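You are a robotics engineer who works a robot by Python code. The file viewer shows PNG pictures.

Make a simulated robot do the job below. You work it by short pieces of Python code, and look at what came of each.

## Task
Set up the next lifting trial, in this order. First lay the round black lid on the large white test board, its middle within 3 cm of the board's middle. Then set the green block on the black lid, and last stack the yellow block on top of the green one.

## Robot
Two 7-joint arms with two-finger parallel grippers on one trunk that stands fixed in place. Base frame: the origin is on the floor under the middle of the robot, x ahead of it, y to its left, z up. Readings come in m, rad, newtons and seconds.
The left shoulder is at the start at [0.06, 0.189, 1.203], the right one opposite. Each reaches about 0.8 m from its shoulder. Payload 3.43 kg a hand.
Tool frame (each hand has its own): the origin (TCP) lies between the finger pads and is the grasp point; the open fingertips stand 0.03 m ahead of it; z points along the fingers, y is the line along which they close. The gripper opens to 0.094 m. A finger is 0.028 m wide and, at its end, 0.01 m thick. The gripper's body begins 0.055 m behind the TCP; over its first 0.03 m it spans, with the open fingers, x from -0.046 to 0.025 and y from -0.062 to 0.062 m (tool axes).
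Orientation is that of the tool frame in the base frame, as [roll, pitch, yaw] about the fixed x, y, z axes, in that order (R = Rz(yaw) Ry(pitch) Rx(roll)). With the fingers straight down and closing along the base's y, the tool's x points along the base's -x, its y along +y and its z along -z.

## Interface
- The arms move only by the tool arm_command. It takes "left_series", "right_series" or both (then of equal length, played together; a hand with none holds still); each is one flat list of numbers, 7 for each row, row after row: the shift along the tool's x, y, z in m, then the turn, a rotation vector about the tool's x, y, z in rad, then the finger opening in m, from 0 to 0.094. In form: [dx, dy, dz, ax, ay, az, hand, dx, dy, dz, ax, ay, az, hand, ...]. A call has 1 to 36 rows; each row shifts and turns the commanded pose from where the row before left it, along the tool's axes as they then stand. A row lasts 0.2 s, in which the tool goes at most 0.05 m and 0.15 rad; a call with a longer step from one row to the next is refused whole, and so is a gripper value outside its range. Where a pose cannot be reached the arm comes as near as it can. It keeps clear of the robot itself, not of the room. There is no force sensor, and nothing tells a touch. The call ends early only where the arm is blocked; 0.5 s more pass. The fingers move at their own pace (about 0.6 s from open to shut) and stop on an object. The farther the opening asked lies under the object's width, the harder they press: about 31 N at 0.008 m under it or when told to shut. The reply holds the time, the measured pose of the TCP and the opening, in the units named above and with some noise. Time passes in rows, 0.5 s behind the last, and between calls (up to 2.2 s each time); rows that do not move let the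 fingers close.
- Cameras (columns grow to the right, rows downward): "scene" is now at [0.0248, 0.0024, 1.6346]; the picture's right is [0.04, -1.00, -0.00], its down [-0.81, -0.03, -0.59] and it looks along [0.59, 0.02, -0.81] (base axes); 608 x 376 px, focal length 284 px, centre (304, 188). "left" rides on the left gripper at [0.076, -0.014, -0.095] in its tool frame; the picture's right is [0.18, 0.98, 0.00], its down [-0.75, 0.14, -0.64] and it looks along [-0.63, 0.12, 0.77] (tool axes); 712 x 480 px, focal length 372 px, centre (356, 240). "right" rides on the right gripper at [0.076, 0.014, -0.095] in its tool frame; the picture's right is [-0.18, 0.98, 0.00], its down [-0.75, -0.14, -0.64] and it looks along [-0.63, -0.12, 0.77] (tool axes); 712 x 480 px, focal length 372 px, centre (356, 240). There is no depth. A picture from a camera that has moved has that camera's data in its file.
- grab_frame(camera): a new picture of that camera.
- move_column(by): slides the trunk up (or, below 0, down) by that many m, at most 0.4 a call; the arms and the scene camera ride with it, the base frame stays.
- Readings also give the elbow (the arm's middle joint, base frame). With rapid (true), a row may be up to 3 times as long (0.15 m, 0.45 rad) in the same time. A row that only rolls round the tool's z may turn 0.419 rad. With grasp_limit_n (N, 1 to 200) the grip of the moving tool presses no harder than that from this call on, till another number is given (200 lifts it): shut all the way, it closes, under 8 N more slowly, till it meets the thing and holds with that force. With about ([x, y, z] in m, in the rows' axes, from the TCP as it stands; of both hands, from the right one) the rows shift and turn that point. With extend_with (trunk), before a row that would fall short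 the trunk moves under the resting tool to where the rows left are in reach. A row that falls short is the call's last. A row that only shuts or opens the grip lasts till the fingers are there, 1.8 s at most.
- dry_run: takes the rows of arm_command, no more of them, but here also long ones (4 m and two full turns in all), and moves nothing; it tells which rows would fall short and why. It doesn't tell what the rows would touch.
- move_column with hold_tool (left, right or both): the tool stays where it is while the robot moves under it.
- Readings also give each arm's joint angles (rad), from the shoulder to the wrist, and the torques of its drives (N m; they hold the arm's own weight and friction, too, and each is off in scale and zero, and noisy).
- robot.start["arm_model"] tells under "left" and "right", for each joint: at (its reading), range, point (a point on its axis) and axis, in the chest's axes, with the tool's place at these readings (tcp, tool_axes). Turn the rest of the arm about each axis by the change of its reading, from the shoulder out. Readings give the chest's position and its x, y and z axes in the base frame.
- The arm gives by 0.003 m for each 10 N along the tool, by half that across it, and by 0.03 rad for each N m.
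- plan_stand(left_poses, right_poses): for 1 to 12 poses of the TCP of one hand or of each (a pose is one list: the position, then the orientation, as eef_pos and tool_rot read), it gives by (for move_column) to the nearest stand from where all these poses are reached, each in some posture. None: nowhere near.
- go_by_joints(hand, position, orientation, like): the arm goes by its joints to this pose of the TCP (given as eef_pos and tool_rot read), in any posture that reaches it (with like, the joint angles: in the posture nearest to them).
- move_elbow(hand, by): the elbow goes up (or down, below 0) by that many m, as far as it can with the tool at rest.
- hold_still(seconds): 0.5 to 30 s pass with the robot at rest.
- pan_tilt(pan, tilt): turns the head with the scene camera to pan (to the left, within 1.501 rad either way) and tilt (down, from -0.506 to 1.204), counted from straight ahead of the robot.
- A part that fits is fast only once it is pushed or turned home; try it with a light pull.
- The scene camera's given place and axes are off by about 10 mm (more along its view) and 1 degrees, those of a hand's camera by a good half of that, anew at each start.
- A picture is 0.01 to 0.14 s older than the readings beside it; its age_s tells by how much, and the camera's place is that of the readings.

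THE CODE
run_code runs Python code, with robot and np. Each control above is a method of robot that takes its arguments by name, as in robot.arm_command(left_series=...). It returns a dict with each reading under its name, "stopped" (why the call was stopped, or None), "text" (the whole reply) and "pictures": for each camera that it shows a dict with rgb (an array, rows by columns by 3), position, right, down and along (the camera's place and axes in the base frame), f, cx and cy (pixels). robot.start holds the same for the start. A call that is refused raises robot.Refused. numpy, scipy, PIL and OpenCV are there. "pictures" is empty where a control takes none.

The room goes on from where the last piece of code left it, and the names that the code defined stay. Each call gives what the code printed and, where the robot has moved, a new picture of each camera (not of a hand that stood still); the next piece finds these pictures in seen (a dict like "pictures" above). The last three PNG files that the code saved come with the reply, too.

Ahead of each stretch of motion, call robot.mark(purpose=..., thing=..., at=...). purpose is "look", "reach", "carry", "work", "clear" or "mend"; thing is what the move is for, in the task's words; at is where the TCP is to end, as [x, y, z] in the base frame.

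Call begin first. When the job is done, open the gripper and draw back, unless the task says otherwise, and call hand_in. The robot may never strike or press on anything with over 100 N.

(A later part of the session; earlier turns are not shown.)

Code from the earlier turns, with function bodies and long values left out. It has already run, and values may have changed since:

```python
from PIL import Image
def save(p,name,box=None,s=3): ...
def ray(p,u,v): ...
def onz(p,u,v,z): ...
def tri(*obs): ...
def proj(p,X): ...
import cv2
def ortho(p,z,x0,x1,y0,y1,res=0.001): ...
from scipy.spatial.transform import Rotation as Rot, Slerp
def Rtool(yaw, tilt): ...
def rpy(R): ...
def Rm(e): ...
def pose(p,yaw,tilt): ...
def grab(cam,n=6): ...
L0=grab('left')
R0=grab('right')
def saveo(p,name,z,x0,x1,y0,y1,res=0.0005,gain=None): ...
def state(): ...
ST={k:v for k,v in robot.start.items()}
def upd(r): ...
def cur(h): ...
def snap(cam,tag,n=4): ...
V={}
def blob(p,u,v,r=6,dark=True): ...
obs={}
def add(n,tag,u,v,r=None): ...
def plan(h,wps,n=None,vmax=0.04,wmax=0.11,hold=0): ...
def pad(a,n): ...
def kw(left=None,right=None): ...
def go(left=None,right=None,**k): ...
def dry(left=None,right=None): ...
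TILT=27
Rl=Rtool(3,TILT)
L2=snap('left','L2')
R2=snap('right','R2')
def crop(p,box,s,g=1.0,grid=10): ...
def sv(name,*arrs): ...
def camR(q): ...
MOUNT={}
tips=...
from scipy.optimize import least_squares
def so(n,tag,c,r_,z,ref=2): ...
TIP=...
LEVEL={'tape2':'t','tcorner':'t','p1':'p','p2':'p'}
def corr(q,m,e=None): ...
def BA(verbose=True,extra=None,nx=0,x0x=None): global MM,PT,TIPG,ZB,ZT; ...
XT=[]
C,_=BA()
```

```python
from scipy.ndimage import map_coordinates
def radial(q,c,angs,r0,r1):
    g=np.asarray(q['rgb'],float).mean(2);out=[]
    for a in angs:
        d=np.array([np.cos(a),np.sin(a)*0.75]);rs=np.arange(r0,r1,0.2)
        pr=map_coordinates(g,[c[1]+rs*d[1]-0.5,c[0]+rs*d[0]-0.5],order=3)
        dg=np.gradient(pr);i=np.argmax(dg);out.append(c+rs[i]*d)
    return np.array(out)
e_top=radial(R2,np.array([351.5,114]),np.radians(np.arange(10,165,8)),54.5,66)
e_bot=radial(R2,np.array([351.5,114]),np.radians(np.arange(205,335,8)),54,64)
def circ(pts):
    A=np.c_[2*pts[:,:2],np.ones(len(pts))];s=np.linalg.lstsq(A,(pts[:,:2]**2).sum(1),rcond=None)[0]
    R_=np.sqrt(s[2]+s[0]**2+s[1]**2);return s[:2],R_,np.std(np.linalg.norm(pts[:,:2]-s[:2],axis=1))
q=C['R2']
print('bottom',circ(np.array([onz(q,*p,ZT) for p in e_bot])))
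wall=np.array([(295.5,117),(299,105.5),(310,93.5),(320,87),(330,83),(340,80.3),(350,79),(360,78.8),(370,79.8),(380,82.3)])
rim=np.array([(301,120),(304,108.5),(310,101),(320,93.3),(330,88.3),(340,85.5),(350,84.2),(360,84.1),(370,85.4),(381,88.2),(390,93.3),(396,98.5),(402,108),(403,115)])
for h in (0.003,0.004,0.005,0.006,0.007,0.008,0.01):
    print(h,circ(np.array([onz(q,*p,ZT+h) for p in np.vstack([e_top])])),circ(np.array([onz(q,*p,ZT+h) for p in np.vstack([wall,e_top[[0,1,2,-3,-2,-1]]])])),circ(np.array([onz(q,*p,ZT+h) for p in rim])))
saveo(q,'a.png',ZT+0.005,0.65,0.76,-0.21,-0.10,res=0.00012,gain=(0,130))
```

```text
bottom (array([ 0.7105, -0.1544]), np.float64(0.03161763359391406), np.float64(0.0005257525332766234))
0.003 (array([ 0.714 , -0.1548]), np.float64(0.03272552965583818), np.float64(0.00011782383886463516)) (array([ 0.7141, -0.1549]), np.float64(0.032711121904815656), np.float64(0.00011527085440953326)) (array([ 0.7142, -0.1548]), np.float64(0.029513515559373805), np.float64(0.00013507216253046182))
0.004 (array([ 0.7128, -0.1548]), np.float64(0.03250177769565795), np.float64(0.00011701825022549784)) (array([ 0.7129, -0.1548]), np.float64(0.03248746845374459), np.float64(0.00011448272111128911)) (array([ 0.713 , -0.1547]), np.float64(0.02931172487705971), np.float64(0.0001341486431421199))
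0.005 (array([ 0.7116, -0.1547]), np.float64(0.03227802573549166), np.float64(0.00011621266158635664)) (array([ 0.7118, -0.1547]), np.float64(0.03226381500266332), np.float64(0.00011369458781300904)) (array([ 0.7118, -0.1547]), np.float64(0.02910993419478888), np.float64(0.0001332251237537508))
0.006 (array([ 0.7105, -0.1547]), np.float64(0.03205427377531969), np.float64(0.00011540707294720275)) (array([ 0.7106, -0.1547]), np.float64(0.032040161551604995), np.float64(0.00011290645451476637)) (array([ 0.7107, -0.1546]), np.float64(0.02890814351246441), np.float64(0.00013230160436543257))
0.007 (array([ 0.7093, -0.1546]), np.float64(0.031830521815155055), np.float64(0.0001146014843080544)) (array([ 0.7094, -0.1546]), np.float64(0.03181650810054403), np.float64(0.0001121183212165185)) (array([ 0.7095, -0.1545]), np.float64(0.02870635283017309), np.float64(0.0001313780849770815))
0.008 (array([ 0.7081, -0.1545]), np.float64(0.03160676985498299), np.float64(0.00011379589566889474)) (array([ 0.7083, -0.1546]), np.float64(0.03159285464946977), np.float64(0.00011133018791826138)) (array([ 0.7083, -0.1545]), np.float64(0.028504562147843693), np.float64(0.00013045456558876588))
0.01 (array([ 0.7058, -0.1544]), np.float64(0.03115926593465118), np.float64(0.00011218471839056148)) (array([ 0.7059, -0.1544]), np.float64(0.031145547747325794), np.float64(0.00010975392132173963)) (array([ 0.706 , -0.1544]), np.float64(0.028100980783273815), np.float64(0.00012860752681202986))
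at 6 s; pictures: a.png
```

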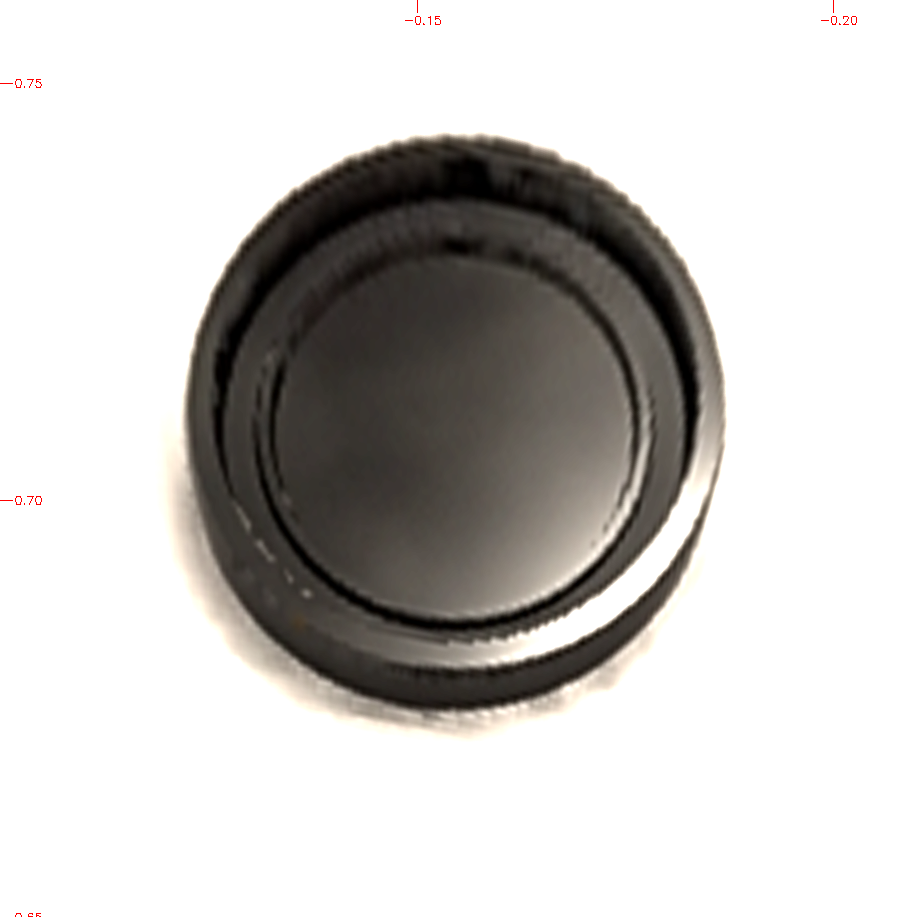

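```python
def tipoff(R): return R@np.array([TIPG[0],0,TIPG[2]])
LID=np.array([0.7105,-0.1546])
fw=np.array([np.cos(np.radians(3)),np.sin(np.radians(3)),0])
g=np.r_[LID,ZT+0.0007]-0.003*fw-tipoff(Rl);print(g)
mid=g+np.array([-0.005,0,0.016])
robot.mark(purpose='reach',thing='round black lid',at=[float(x) for x in g])
r=go(None,plan('right',[(mid,Rl,0.084)],n=5))
R3=snap('right','R3')
save(R3,'a.png',None,2)
```

```text
[ 0.712  -0.1545  0.7621]
clock: 7.6
left_eef_pos: [0.4013, 0.3556, 0.8213]
left_tool_rot: [3.141, -0.002, 3.14]
left_gripper_width: 0.0701
left_joint angles: [0.457, 0.511, 0.449, 1.728, -0.002, 0.452, -0.457]
left_joint torques: [-0.53, -12.29, -7.72, -3.05, -0.08, 0.11, 0.02]
left_elbow: [0.261, 0.2868, 1.2537]
right_eef_pos: [0.7056, -0.1535, 0.7794]
right_tool_rot: [-3.136, 0.473, -3.085]
right_gripper_width: 0.0841
right_joint angles: [-0.054, 1.237, 0.194, 0.768, -0.007, 0.468, 0.003]
right_joint torques: [1.32, -17.5, -10.44, -5.33, 0.06, -0.53, 0.11]
right_elbow: [0.3718, -0.1745, 1.0973]
right joints allow a turn about the tool's z of: [2.967, -2.967]
trunk travel left (down, up): [-0.625, 0.365]
chest position: [0.0024, 0.0009, 1.0539]
chest axes: [[1.0, 0.0, -0.0023], [0.0, 1.0, -0.0007], [0.0023, 0.0007, 1.0]]
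head pan, tilt: [0.037, 0.935]
at 8 s; pictures: scene, right, a.png
```

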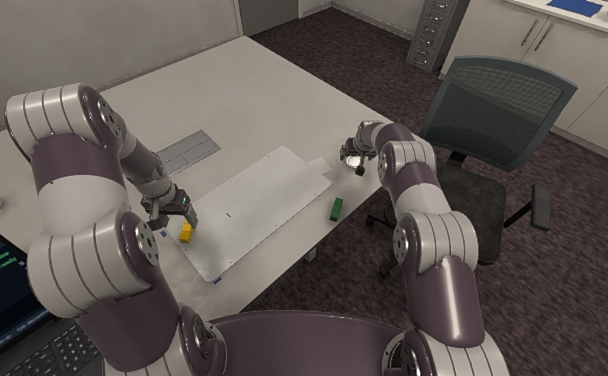

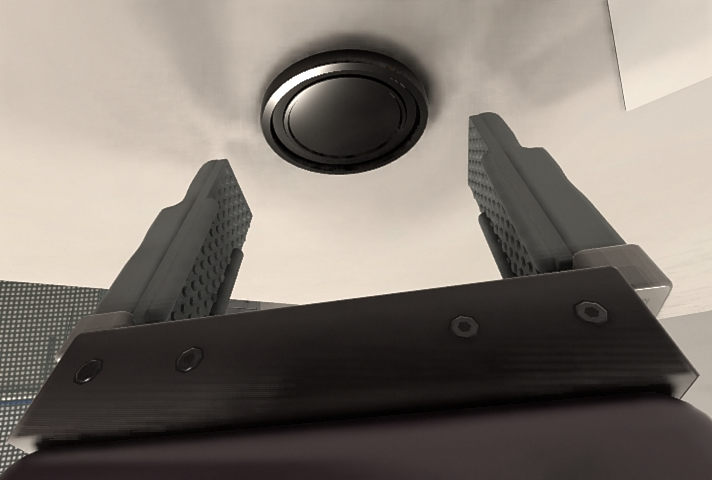

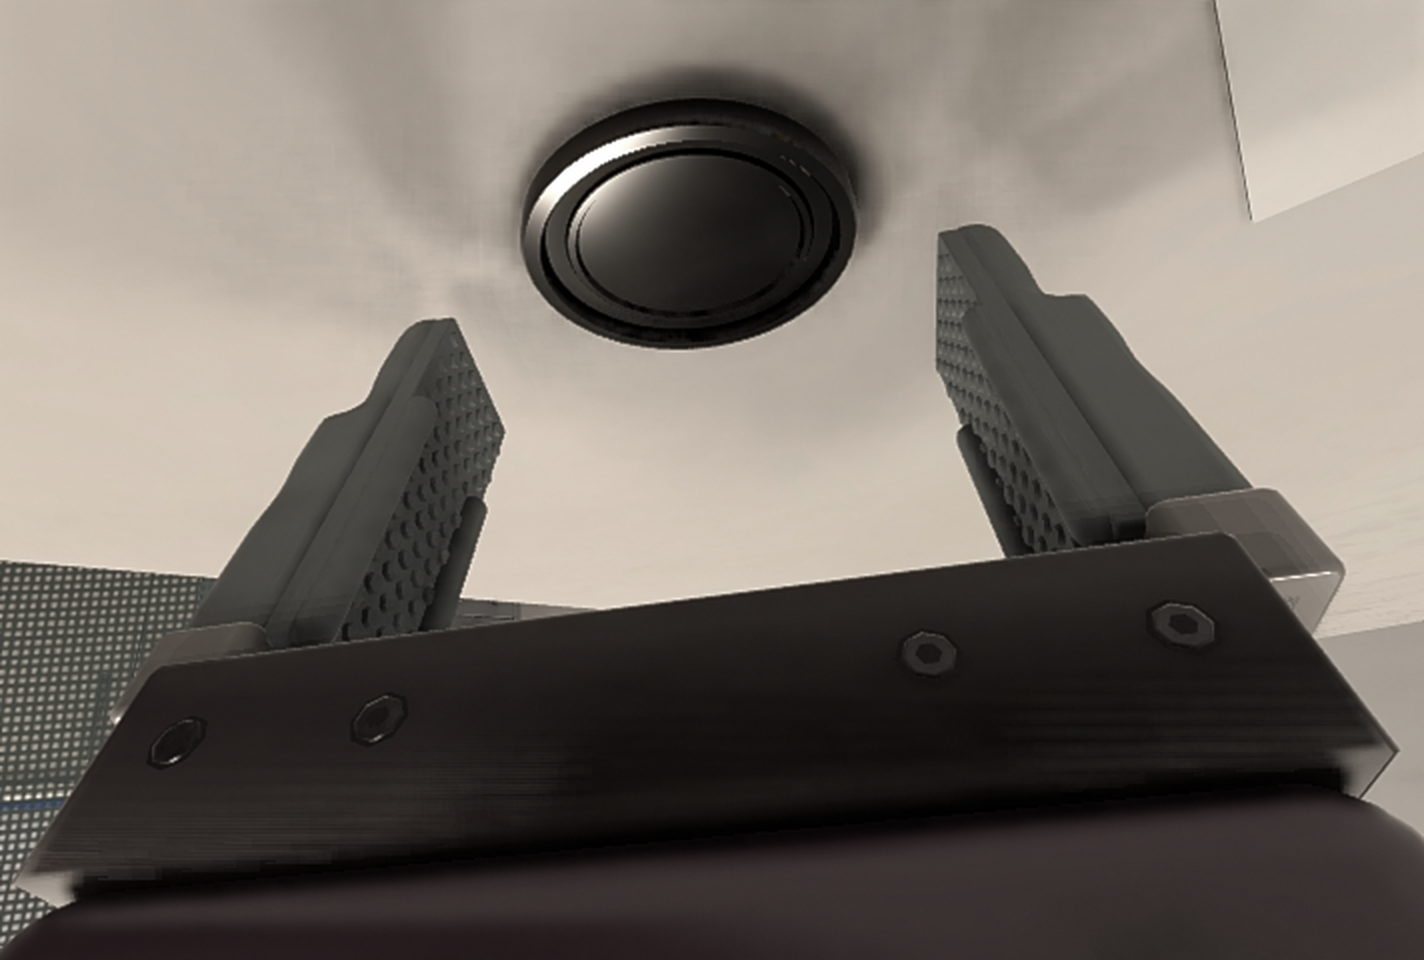

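```python
r=robot.grab_frame(camera='right');print(r['text'],r['taken'],{k:v for k,v in r['pictures']['right'].items() if k!='rgb'},R3['position'],R3['along'])
R3b=snap('right','R3')
print(np.abs(R3b['rgb']-R3['rgb']).mean())
R3=R3b
sv('a.png',crop(R3,(250,35,440,185),7,0.55))
sv('b.png',crop(R3,(190,145,270,245),6,0.7),crop(R3,(450,100,530,200),6,0.7),crop(R3,(600,70,660,130),8,1.5))
```

```text
taken  {'position': array([ 0.5942, -0.1445,  0.8266]), 'right': array([0.1096, 0.9909, 0.0786]), 'down': array([ 0.3839, -0.1151,  0.9162]), 'along': array([ 0.9169, -0.0703, -0.393 ]), 'f': 372.4, 'cx': 356.0, 'cy': 240.0, 'age_s': 0.103} [ 0.5942 -0.1445  0.8266] [ 0.9169 -0.0703 -0.393 ]
6.540015166588639
at 8 s; pictures: a.png, b.png
```

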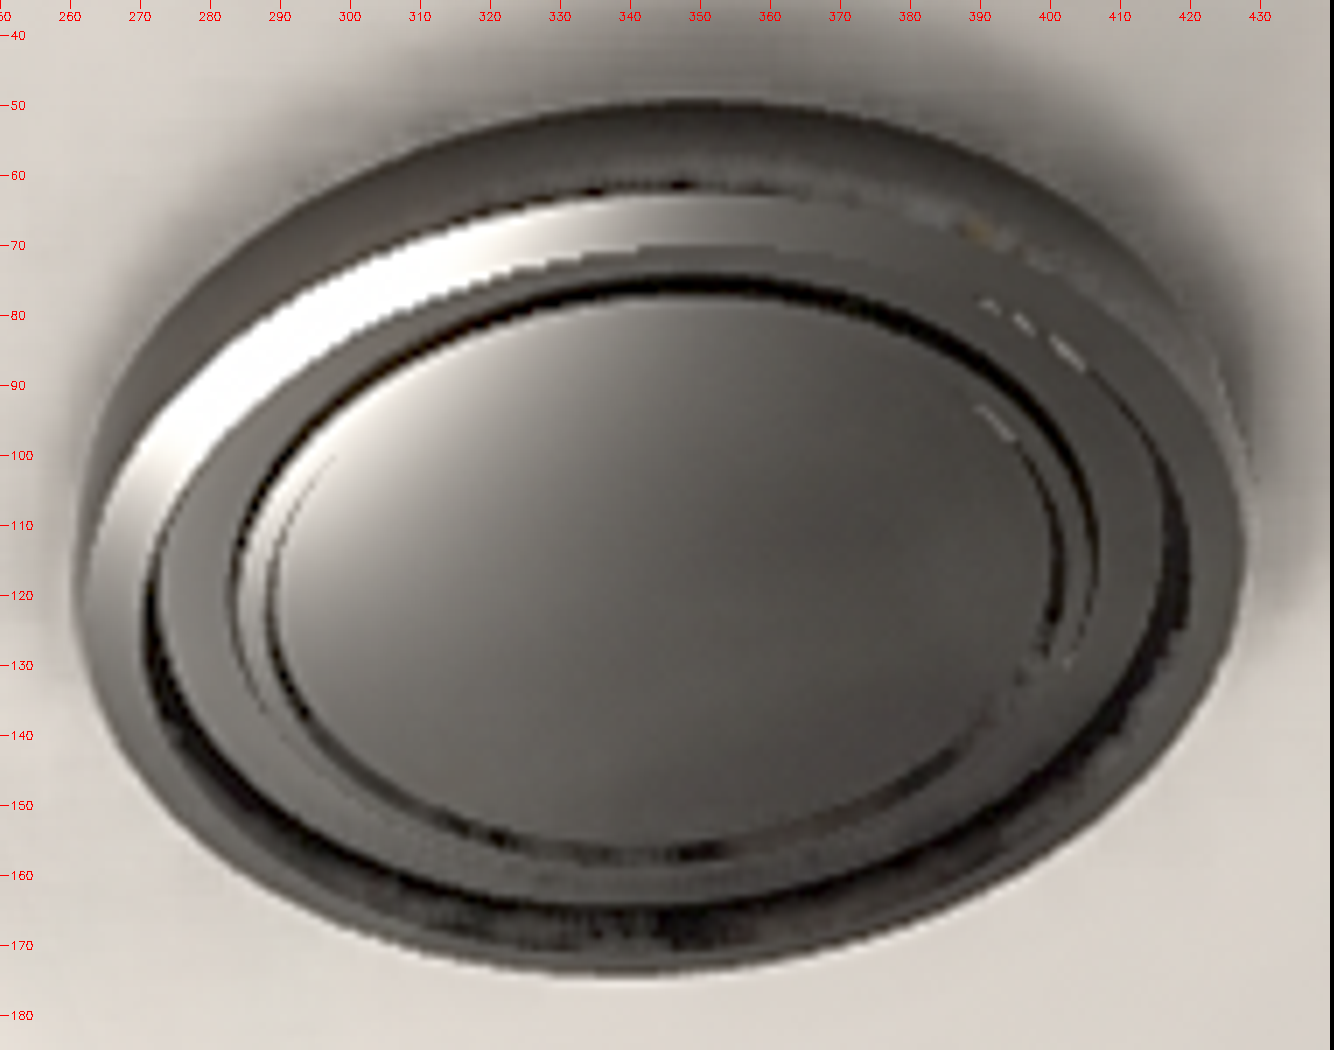

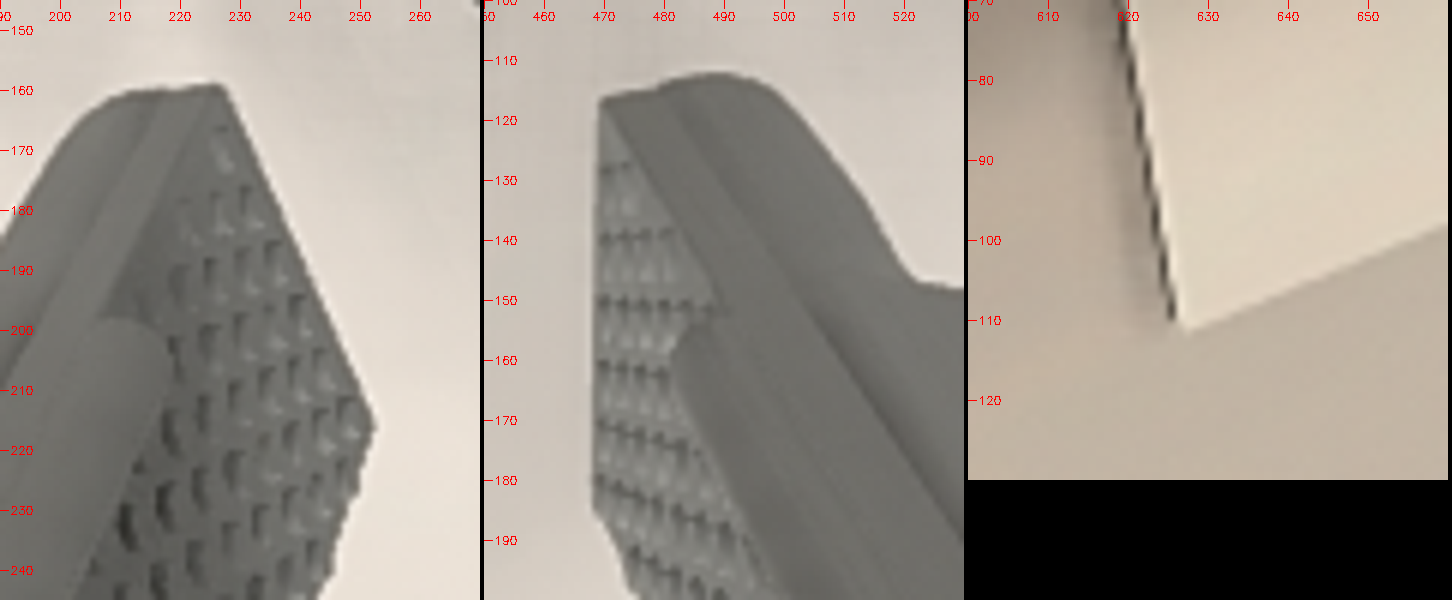

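```python
add('p2','R3',626.7,111.8)
e_top3=radial(R3,np.array([344.5,116]),np.radians(np.arange(15,165,8)),74,92)
wall3=np.array([(270,98.5),(280,87),(290,79.8),(300,74),(310,69.8),(320,66.5),(330,64.2),(340,63),(350,62.7),(360,63)])
bot3=np.array([(270,85),(280,74.5),(290,67),(300,61.3),(310,57),(320,53.6),(330,51.2),(340,49.8),(350,49.3),(360,49.6),(370,51),(380,53.3),(390,57),(400,62.5),(410,70)])
bot2=np.array([(300,92.7),(310,84),(320,78.7),(330,74.8),(340,72.2),(350,70.7),(360,70.6),(370,71.8),(380,74.3),(390,78.8),(400,86.5)])
def ex(C,x,zb,zt):
    res=[]
    for t,pts,z,R_ in(('R2',np.vstack([e_top,wall]),zt+x[3],x[2]),('R3',np.vstack([e_top3,wall3]),zt+x[3],x[2]),('R2',bot2,zt,x[4]),('R3',bot3,zt,x[4])):
        res+=[(np.linalg.norm(onz(C[t],*p,z)[:2]-x[:2])-R_)/0.0004 for p in pts]
    return np.array(res)
C,xl=BA(extra=ex,nx=5,x0x=[0.7105,-0.1546,0.032,0.006,0.032])
print(ZT,ZB)
def toolpose(q):
    # tool pose from the (noise-free looking) camera data and the mean mount
    pc,Rc=MOUNT[q['cam']];Rt=camR(q)@Rc.T;return np.array(q['position'])-Rt@pc,Rt
tp,tR=toolpose(R3);print(tp,rpy(tR),R3['tp'],rpy(R3['tR']))
# fingertip corners in the fitted world
pc,Rc=MOUNT['right'];qq=corr(dict(position=pc,right=Rc[:,0],down=Rc[:,1],along=Rc[:,2]),MM['right'])
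def tipsworld(c,w):
    return [np.array(c['position'])+camR(c)@camR(qq).T@(np.array([TIPG[0],s*w/2,TIPG[2]])-qq['position']) for s in(-1,1)]
print(tipsworld(C['R3'],0.064))
```

```text
big hA S0 [-1.3861 -1.6267]
  big hB S0 [-0.0759 -1.2095]
  big hE S0 [0.1894 1.3224]
cost 38.26458854142351 150
scene [-0.0052 -0.0008 -0.0009  0.004   0.0065 -0.0158] [0.0058 0.0058 0.0029 0.0058 0.0055 0.0034]
left [ 0.0002  0.0014  0.0002 -0.0067 -0.0041  0.0003] [0.0006 0.0019 0.0015 0.0044 0.003  0.0026]
right [-0.001   0.0014 -0.0001 -0.0079  0.0087  0.001 ] [0.0006 0.0019 0.0017 0.003  0.0029 0.0023]
zb,th,tip [ 0.7281  0.0028  0.0195 -0.0075  0.0301] [0.0016 0.0011 0.0023 0.0023 0.0009]
extra [ 0.7142 -0.1543  0.0325  0.0045  0.0334] [0.0026 0.0006 0.0003 0.0006 0.0006]
0.7253190428513436 0.7281233628791642
[ 0.7065 -0.1538  0.7784] [-3.1341  0.4748 -3.0834] [ 0.7056 -0.1535  0.7794] [-3.136  0.473 -3.085]
[array([ 0.7042, -0.1865,  0.743 ]), array([ 0.7007, -0.1226,  0.7426])]
at 8 s; pictures: none, as the robot has not moved
```

```python
p,R_,w=cur('right')
tgt=p+np.array([0.0085,0.0003,-0.0168])
Rg=R_@(tR.T@Rl)
r=go(None,plan('right',[(tgt,Rg,0.076)],n=4))
R4=snap('right','R4')
c4=corr(R4,MM['right']);print(tipsworld(c4,0.076),toolpose(R4)[0])
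save(R4,'a.png',(150,30,560,280),3.5)
```

```text
clock: 9.1
left_eef_pos: [0.4013, 0.3556, 0.8214]
left_tool_rot: [3.141, -0.002, 3.14]
left_gripper_width: 0.0701
left_joint angles: [0.456, 0.511, 0.449, 1.726, -0.002, 0.454, -0.457]
left_joint torques: [-0.5, -12.91, -7.41, -2.84, -0.01, 0.04, 0.01]
left_elbow: [0.261, 0.2868, 1.2537]
right_eef_pos: [0.7139, -0.153, 0.7632]
right_tool_rot: [3.14, 0.47, -3.092]
right_gripper_width: 0.0761
right_joint angles: [-0.052, 1.351, 0.136, 0.667, 0.002, 0.515, 0.0]
right_joint torques: [1.51, -17.3, -9.28, -4.52, 0.26, -0.49, 0.11]
right_elbow: [0.375, -0.1703, 1.0693]
right joints allow a turn about the tool's z of: [2.967, -2.967]
trunk travel left (down, up): [-0.625, 0.365]
chest position: [0.002, 0.0009, 1.0539]
chest axes: [[1.0, -0.0001, -0.0019], [0.0, 1.0, -0.0007], [0.0019, 0.0007, 1.0]]
head pan, tilt: [0.037, 0.935]
[array([ 0.7129, -0.1919,  0.7274]), array([ 0.709 , -0.116 ,  0.7274])] [ 0.7147 -0.1537  0.7631]
at 9 s; pictures: scene, right, a.png
```

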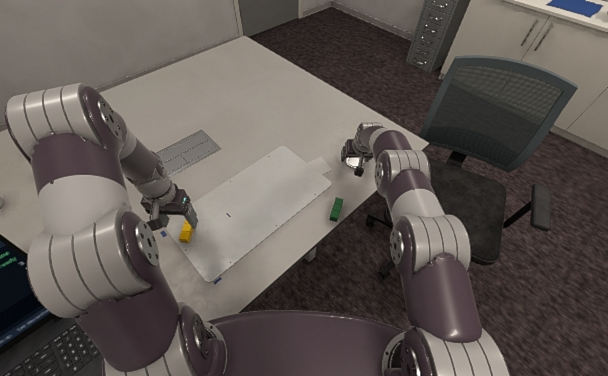

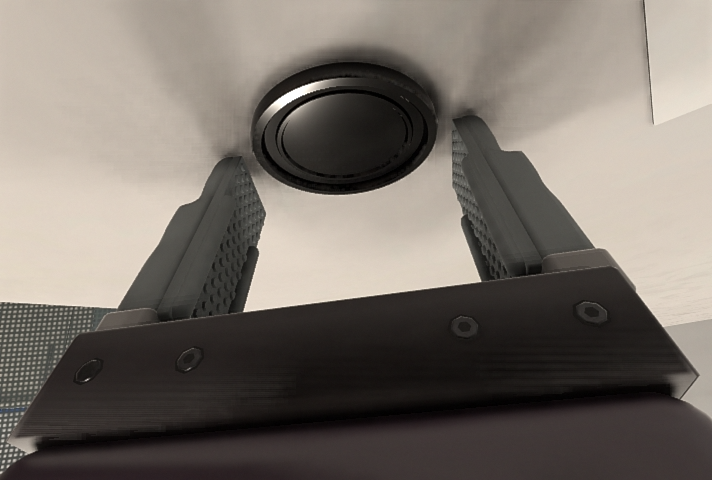

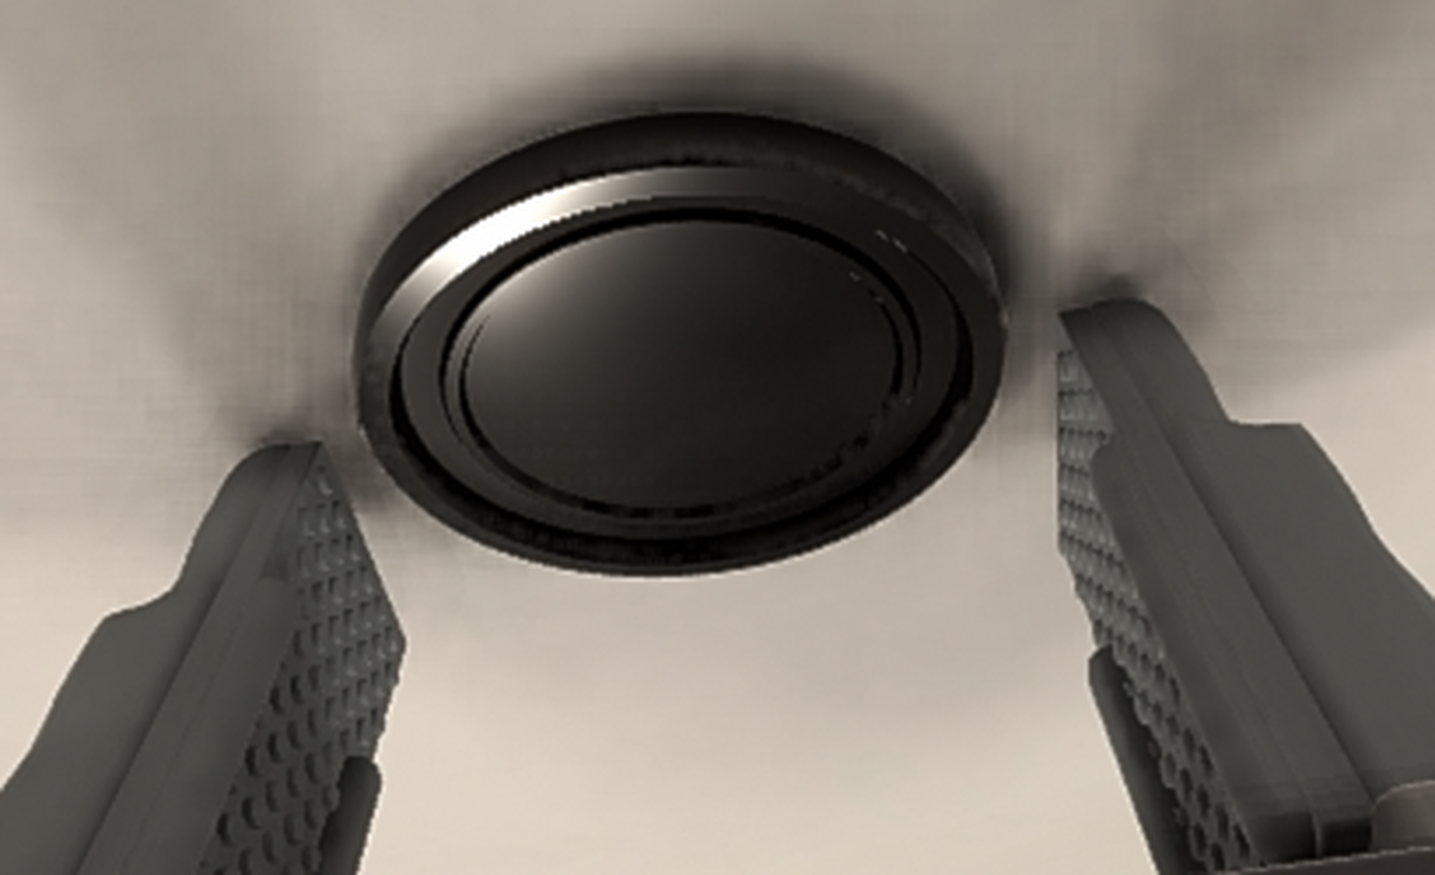

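```python
def overlay(q,c,box,s,curves,g=0.6):
    a=crop(q,box,s,g).copy()
    for pts,col in curves:
        for X in pts:
            u,v=proj(c,X);cv2.circle(a,(int((u-box[0])*s),int((v-box[1])*s)),2,col,-1)
    return a
th=np.linspace(0,2*np.pi,60)
ring=lambda c,R_,z:[np.array([c[0]+R_*np.cos(t),c[1]+R_*np.sin(t),z]) for t in th]
tw=tipsworld(c4,0.0765)
sv('a.png',overlay(R4,c4,(210,45,490,225),5,[(ring(xl,xl[2],ZT+xl[3]),(0,255,0)),(ring(xl,xl[4],ZT),(255,0,0)),(tw,(0,0,255)),([np.r_[xl[:2],ZT]+k*np.array([-0.052,1,0]) for k in np.arange(-0.04,0.041,0.004)],(255,255,0))]))
```

```text
at 9 s; pictures: a.png
```

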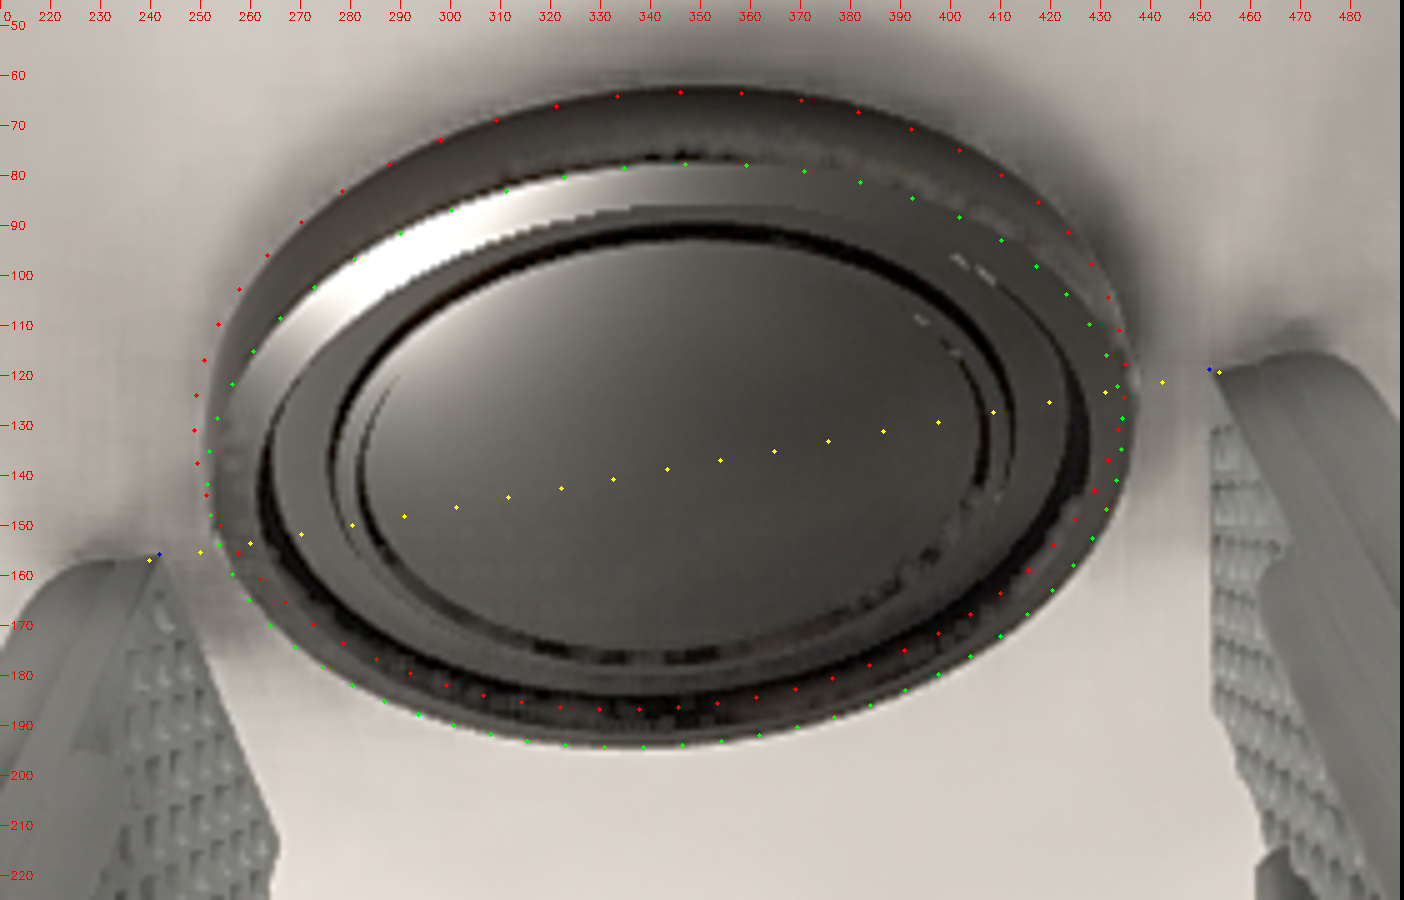

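```python
p,R_,w=cur('right')
d=R_.T@np.array([0,0,-0.0006])
rows=np.array([list(d)+[0,0,0,0.07],[0,0,0,0,0,0,0.0],[0,0,0,0,0,0,0.0]])
r=go(None,rows,grasp_limit_n=15)
R5=snap('right','R5');print(toolpose(R5)[0])
save(R5,'a.png',(150,30,560,280),3.5)
```

```text
clock: 10.5
left_eef_pos: [0.4013, 0.3557, 0.8213]
left_tool_rot: [3.141, -0.002, 3.14]
left_gripper_width: 0.0701
left_joint angles: [0.456, 0.513, 0.449, 1.726, -0.002, 0.454, -0.457]
left_joint torques: [-0.3, -12.89, -7.54, -2.94, -0.03, 0.05, -0.06]
left_elbow: [0.2672, 0.2886, 1.2525]
right_eef_pos: [0.7155, -0.1537, 0.7621]
right_tool_rot: [3.141, 0.47, -3.093]
right_gripper_width: 0.0642
right_joint angles: [-0.052, 1.353, 0.134, 0.663, -0.002, 0.518, 0.005]
right_joint torques: [0.98, -15.98, -8.68, -4.38, 0.45, -0.53, 0.12]
right_elbow: [0.375, -0.1703, 1.0693]
right joints allow a turn about the tool's z of: [2.967, -2.967]
trunk travel left (down, up): [-0.625, 0.365]
chest position: [0.002, 0.001, 1.0539]
chest axes: [[1.0, 0.0001, -0.0018], [-0.0001, 1.0, -0.0007], [0.0018, 0.0007, 1.0]]
head pan, tilt: [0.037, 0.935]
[ 0.7154 -0.1548  0.7639]
at 11 s; pictures: scene, right, a.png
```

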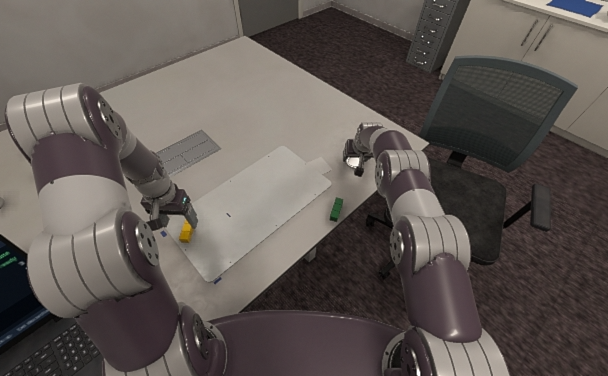

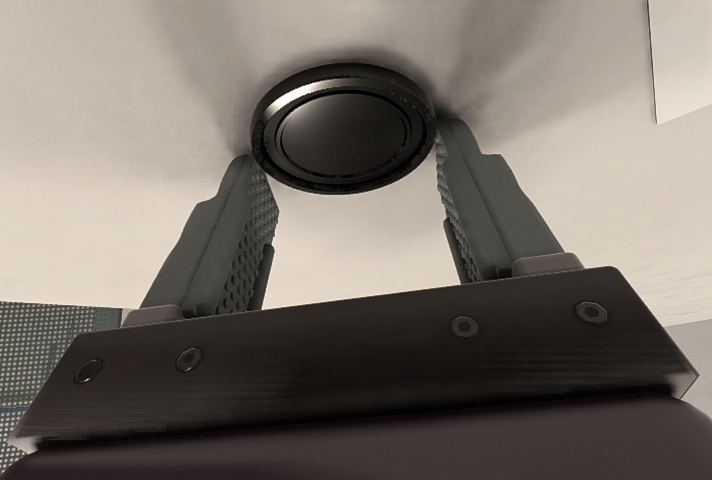

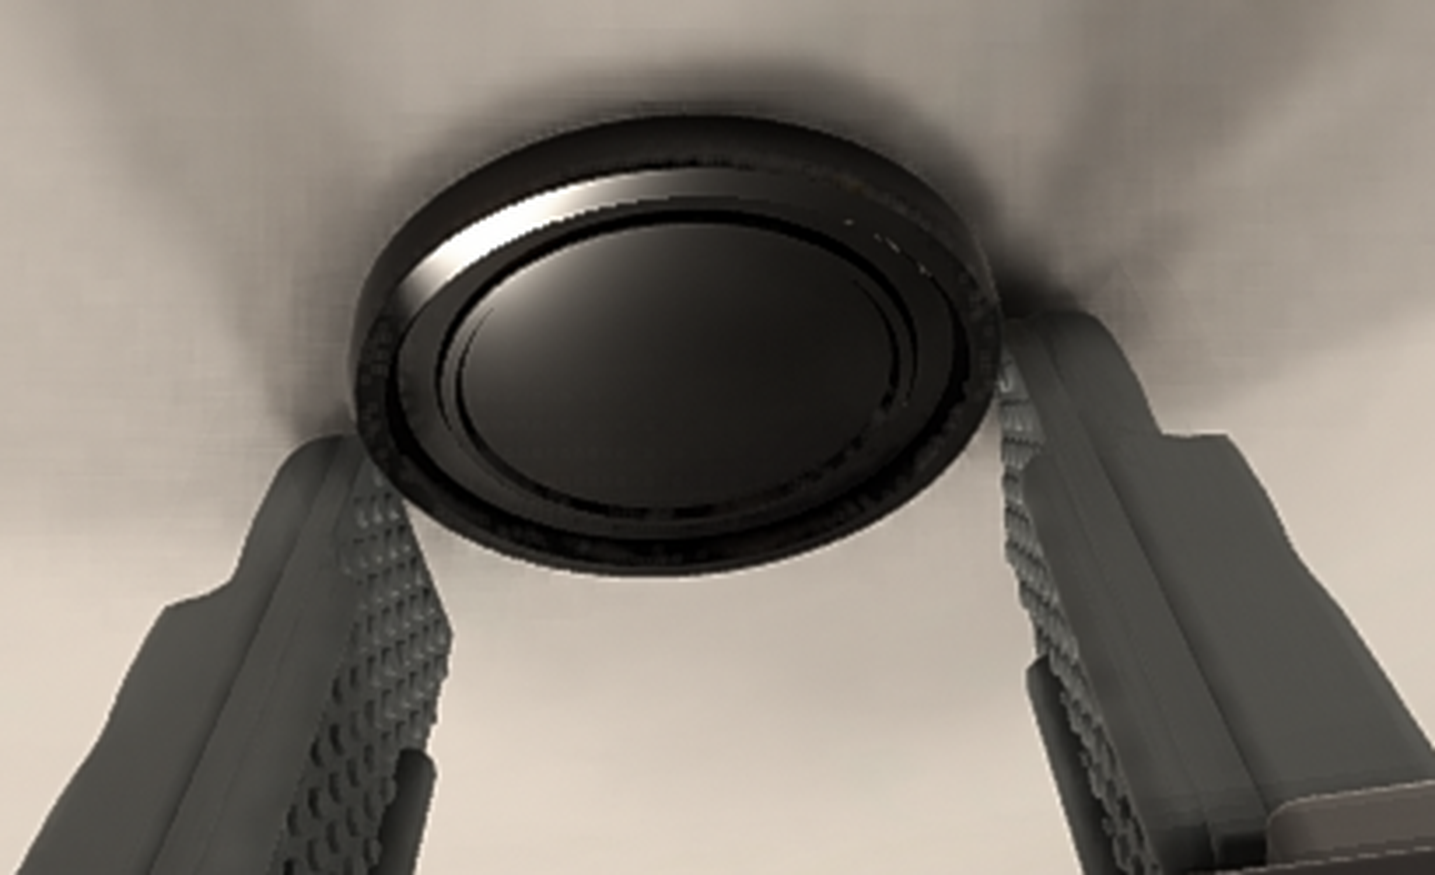

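```python
BC=np.array([0.5175,0.184]);YAW=32
Rp=Rtool(YAW,TILT)
p,R_,w=cur('right');ZG=0.763
robot.mark(purpose='carry',thing='round black lid',at=[0.518,0.184,0.766])
r=go(None,plan('right',[(p+np.array([-0.004,0.003,0.03]),Rl,0.0)],n=4))
R6=snap('right','R6',2)
dif=np.abs(R6['rgb'][90:170,290:400]-R5['rgb'][90:170,290:400]).mean();print('dif',dif)
if ST['right_gripper_width']>0.061 and R6['rgb'][110:160,330:390].mean()<90:
    rr=plan('right',[(np.array([0.66,-0.05,0.808]),Rtool(12,TILT),0.0),(np.array([0.545,0.14,0.80]),Rtool(29,TILT),0.0),(np.array([0.518,0.184,0.78]),Rp,0.0)],vmax=0.035)
    dry(None,rr);r=go(None,rr)
    R7=snap('right','R7');S3=snap('scene','S3')
```

```text
clock: 11.8
left_eef_pos: [0.4014, 0.3556, 0.8214]
left_tool_rot: [3.141, -0.002, 3.14]
left_gripper_width: 0.0701
left_joint angles: [0.456, 0.511, 0.449, 1.728, -0.002, 0.454, -0.457]
left_joint torques: [-0.71, -12.71, -7.68, -3.05, -0.07, 0.07, -0.02]
left_elbow: [0.2665, 0.2901, 1.254]
right_eef_pos: [0.7103, -0.1521, 0.7912]
right_tool_rot: [3.136, 0.47, -3.085]
right_gripper_width: 0.0642
right_joint angles: [-0.054, 1.239, 0.171, 0.749, 0.012, 0.511, -0.01]
right_joint torques: [1.1, -18.04, -10.63, -5.41, 0.04, -0.59, 0.13]
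right_elbow: [0.3699, -0.1707, 1.0958]
right joints allow a turn about the tool's z of: [2.967, -2.967]
trunk travel left (down, up): [-0.625, 0.365]
chest position: [0.0025, 0.0009, 1.0539]
chest axes: [[1.0, 0.0, -0.0023], [0.0, 1.0, -0.0006], [0.0023, 0.0006, 1.0]]
head pan, tilt: [0.037, 0.935]
dif 2.036278409090909
every row is in reach
clock: 15.3
left_eef_pos: [0.4014, 0.3559, 0.8212]
left_tool_rot: [3.141, -0.002, 3.14]
left_gripper_width: 0.0701
left_joint angles: [0.454, 0.511, 0.449, 1.726, -0.003, 0.454, -0.454]
left_joint torques: [-0.45, -12.39, -7.61, -2.92, -0.05, 0.13, -0.05]
left_elbow: [0.2675, 0.2896, 1.2546]
right_eef_pos: [0.5185, 0.1842, 0.7809]
right_tool_rot: [-3.138, 0.473, -2.582]
right_gripper_width: 0.0643
right_joint angles: [-0.709, 0.951, 0.422, 1.04, -0.276, 0.267, 0.401]
right_joint torques: [1.3, -15.66, -9.68, -4.71, 0.02, -0.56, 0.14]
right_elbow: [0.2812, 0.0009, 1.1435]
right joints allow a turn about the tool's z of: [2.618, -3.491]
trunk travel left (down, up): [-0.625, 0.365]
chest position: [0.0022, 0.0016, 1.0529]
chest axes: [[1.0, 0.0, -0.0019], [0.0, 1.0, -0.0015], [0.0019, 0.0015, 1.0]]
head pan, tilt: [0.037, 0.935]
at 15 s; pictures: scene, right
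```

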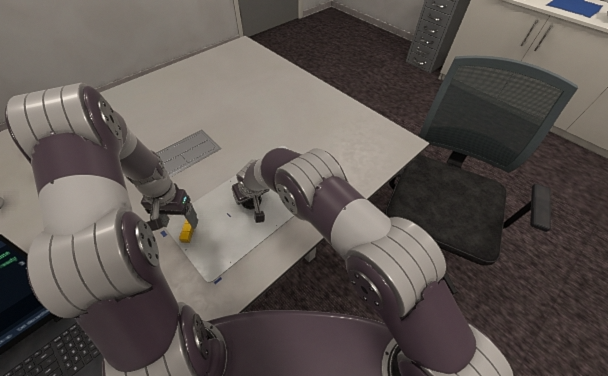

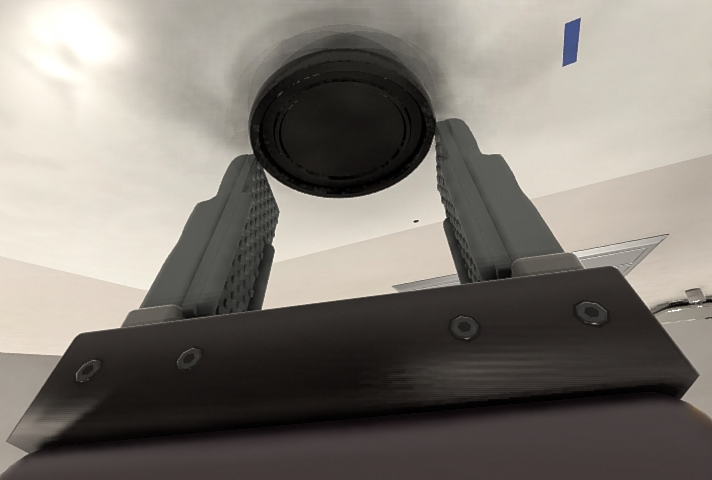

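```python
add('tape1','R7',571,42,30);add('hC','R7',416,221,6)
c7=corr(R7,MM['right'])
print(onz(c7,*obs['tape1']['R7'],ZB),PT['tape1'],onz(c7,*obs['hC']['R7'],ZB),PT['hC'])
C,xl=BA(extra=ex,nx=5,x0x=xl)
print((PT['hA']+PT['hC'])/2,(PT['hE']+PT['hF'])/2,(PT['hB']+PT['hD'])/2)
print(tipsworld(C['R7'],0.064),tipsworld(corr(R5,MM['right']),0.064),ZB,ZT)
sv('a.png',crop(R6,(230,10,460,210),3,0.5),crop(R7,(230,10,460,210),3,0.5))
```

```text
[0.4668 0.2483 0.7281] [0.4673 0.249  0.7282] [0.6019 0.2702 0.7281] [0.6008 0.2703 0.7281]
  big hA S0 [-1.4107 -1.6165]
  big hB S0 [-0.075  -1.2154]
  big hE S0 [0.1954 1.3226]
cost 38.98830617913208 154
scene [-0.0047 -0.0007 -0.0006  0.0045  0.0061 -0.0158] [0.0057 0.0057 0.0027 0.0057 0.0054 0.0033]
left [ 0.0002  0.0017  0.0006 -0.0069 -0.0042  0.0002] [0.0006 0.0015 0.0011 0.0041 0.0029 0.0025]
right [-0.0009  0.0018  0.0006 -0.0074  0.0088  0.0013] [0.0005 0.0014 0.0013 0.0028 0.0028 0.0022]
zb,th,tip [ 0.7282  0.0029  0.019  -0.008   0.0302] [0.0015 0.0009 0.0016 0.0016 0.0009]
extra [ 0.7148 -0.1543  0.0324  0.0045  0.0334] [0.002  0.0006 0.0002 0.0006 0.0006]
[0.5193 0.1837 0.7282] [0.5193 0.1849 0.7283] [0.5186 0.1836 0.7282]
[array([0.5331, 0.1572, 0.7463]), array([0.4992, 0.2115, 0.746 ])] [array([ 0.7144, -0.1869,  0.7283]), array([ 0.7114, -0.123 ,  0.7283])] 0.7282185798873919 0.7253507912153214
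at 15 s; pictures: a.png
```

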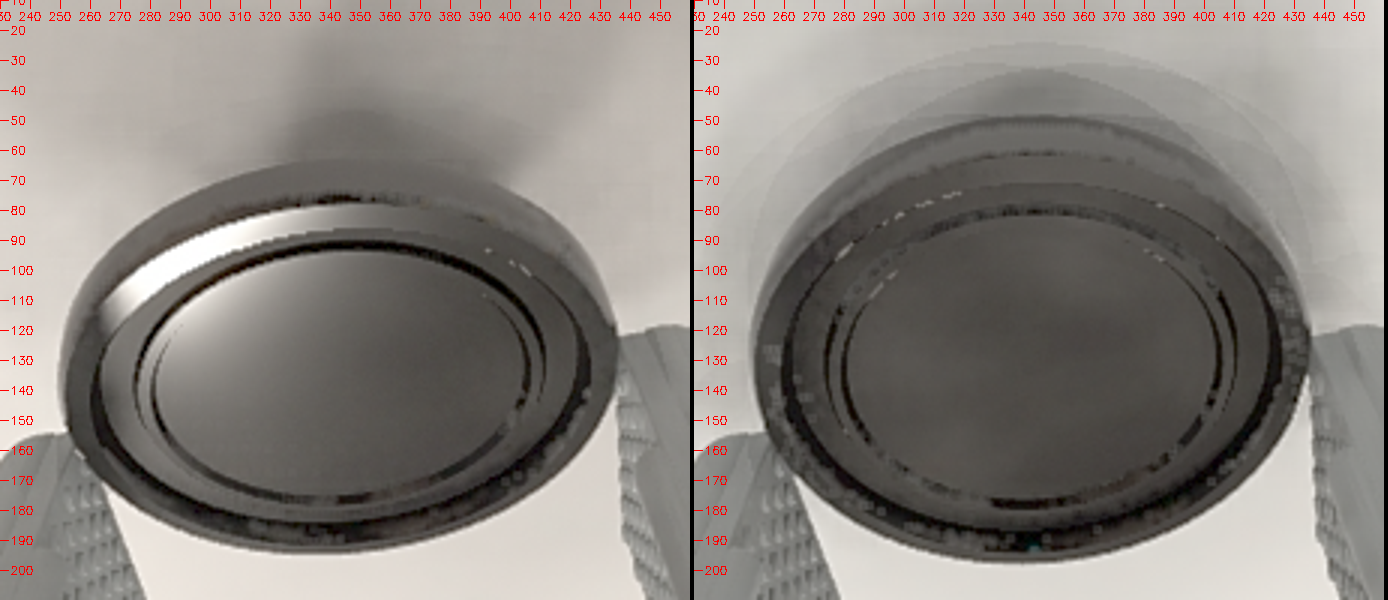

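```python
fr=[robot.grab_frame(camera='right')['pictures']['right'] for i in range(3)]
print([f['age_s'] for f in fr])
sv('a.png',*[crop(f,(230,0,460,230),2,0.5) for f in fr])
save(fr[-1],'b.png',None,2)
```

```text
[0.102, 0.102, 0.102]
at 15 s; pictures: a.png, b.png
```

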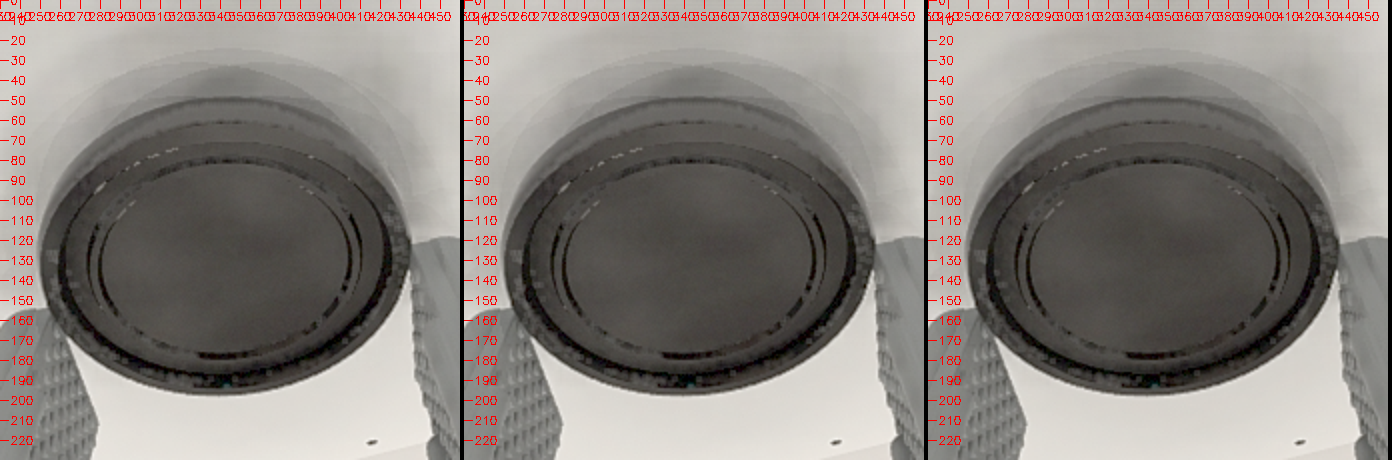

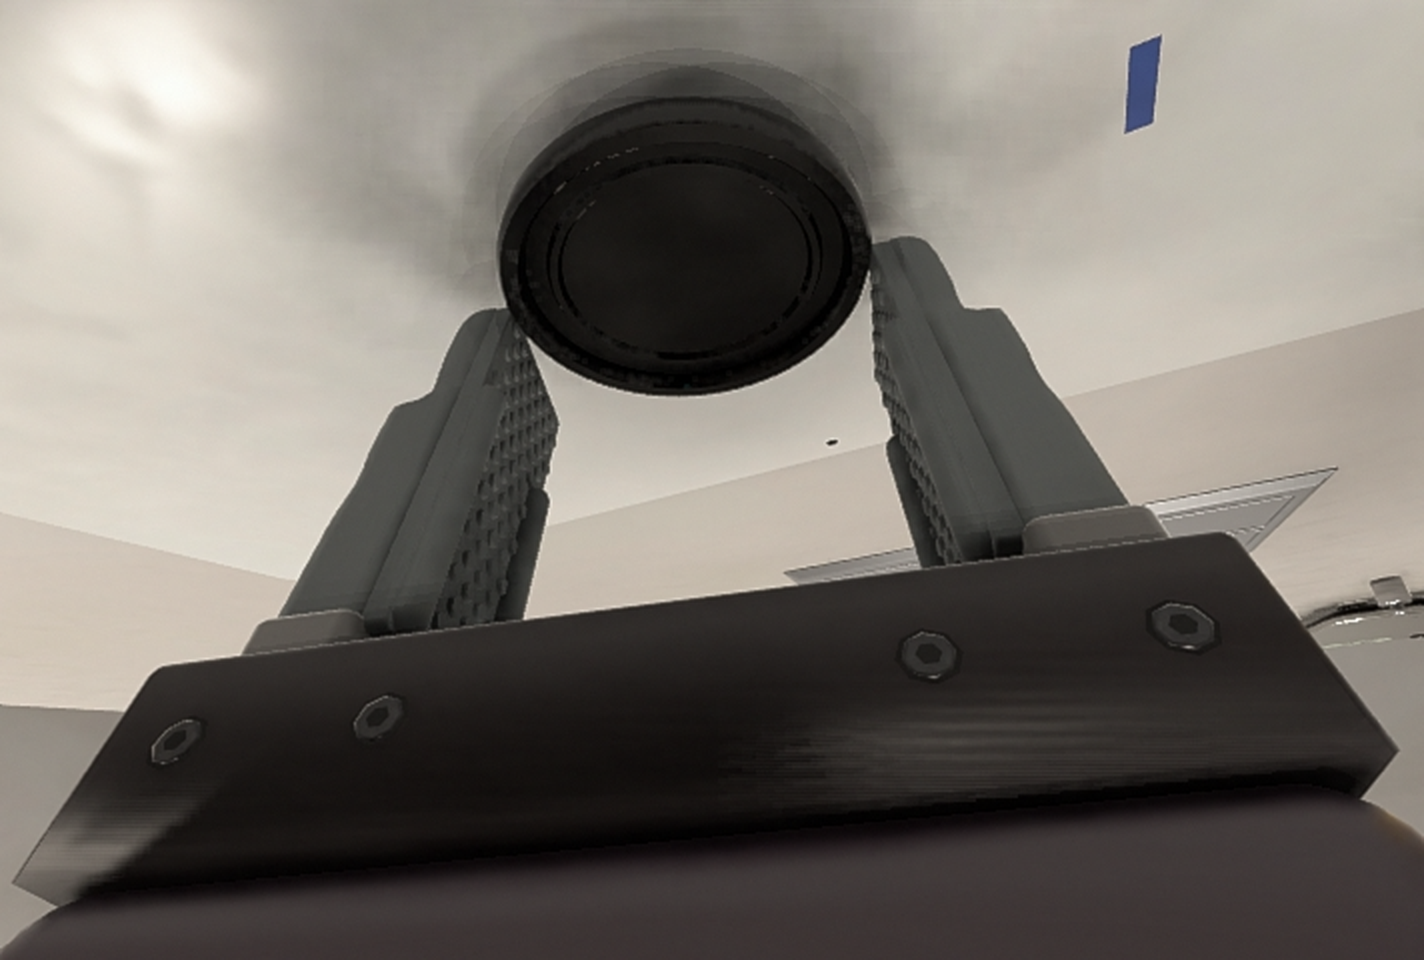

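```python
p,R_,w=cur('right')
robot.mark(purpose='carry',thing='round black lid',at=[0.519,0.184,0.766])
r=go(None,plan('right',[(p+np.array([0.0005,0.0,-0.0148]),R_,0.0)],n=5))
R8=snap('right','R8',2)
sv('a.png',crop(R5,(230,10,460,210),3,0.5),crop(R8,(230,10,460,210),3,0.5))
```

```text
clock: 16.6
left_eef_pos: [0.4011, 0.3557, 0.8214]
left_tool_rot: [3.141, 0.0, 3.14]
left_gripper_width: 0.0701
left_joint angles: [0.454, 0.513, 0.449, 1.726, -0.003, 0.454, -0.454]
left_joint torques: [-0.16, -12.27, -7.89, -3.26, -0.08, 0.13, 0.02]
left_elbow: [0.2675, 0.2896, 1.2546]
right_eef_pos: [0.5202, 0.1859, 0.7687]
right_tool_rot: [-3.138, 0.474, -2.583]
right_gripper_width: 0.0643
right_joint angles: [-0.707, 0.988, 0.424, 1.016, -0.284, 0.253, 0.41]
right_joint torques: [0.87, -12.68, -7.38, -3.36, 0.04, -0.26, 0.13]
right_elbow: [0.2843, 0.0036, 1.1297]
right joints allow a turn about the tool's z of: [2.618, -3.491]
trunk travel left (down, up): [-0.625, 0.365]
chest position: [0.0003, 0.0019, 1.0548]
chest axes: [[1.0, 0.0, -0.0012], [0.0, 1.0, -0.0012], [0.0012, 0.0012, 1.0]]
head pan, tilt: [0.037, 0.935]
at 17 s; pictures: scene, right, a.png
```

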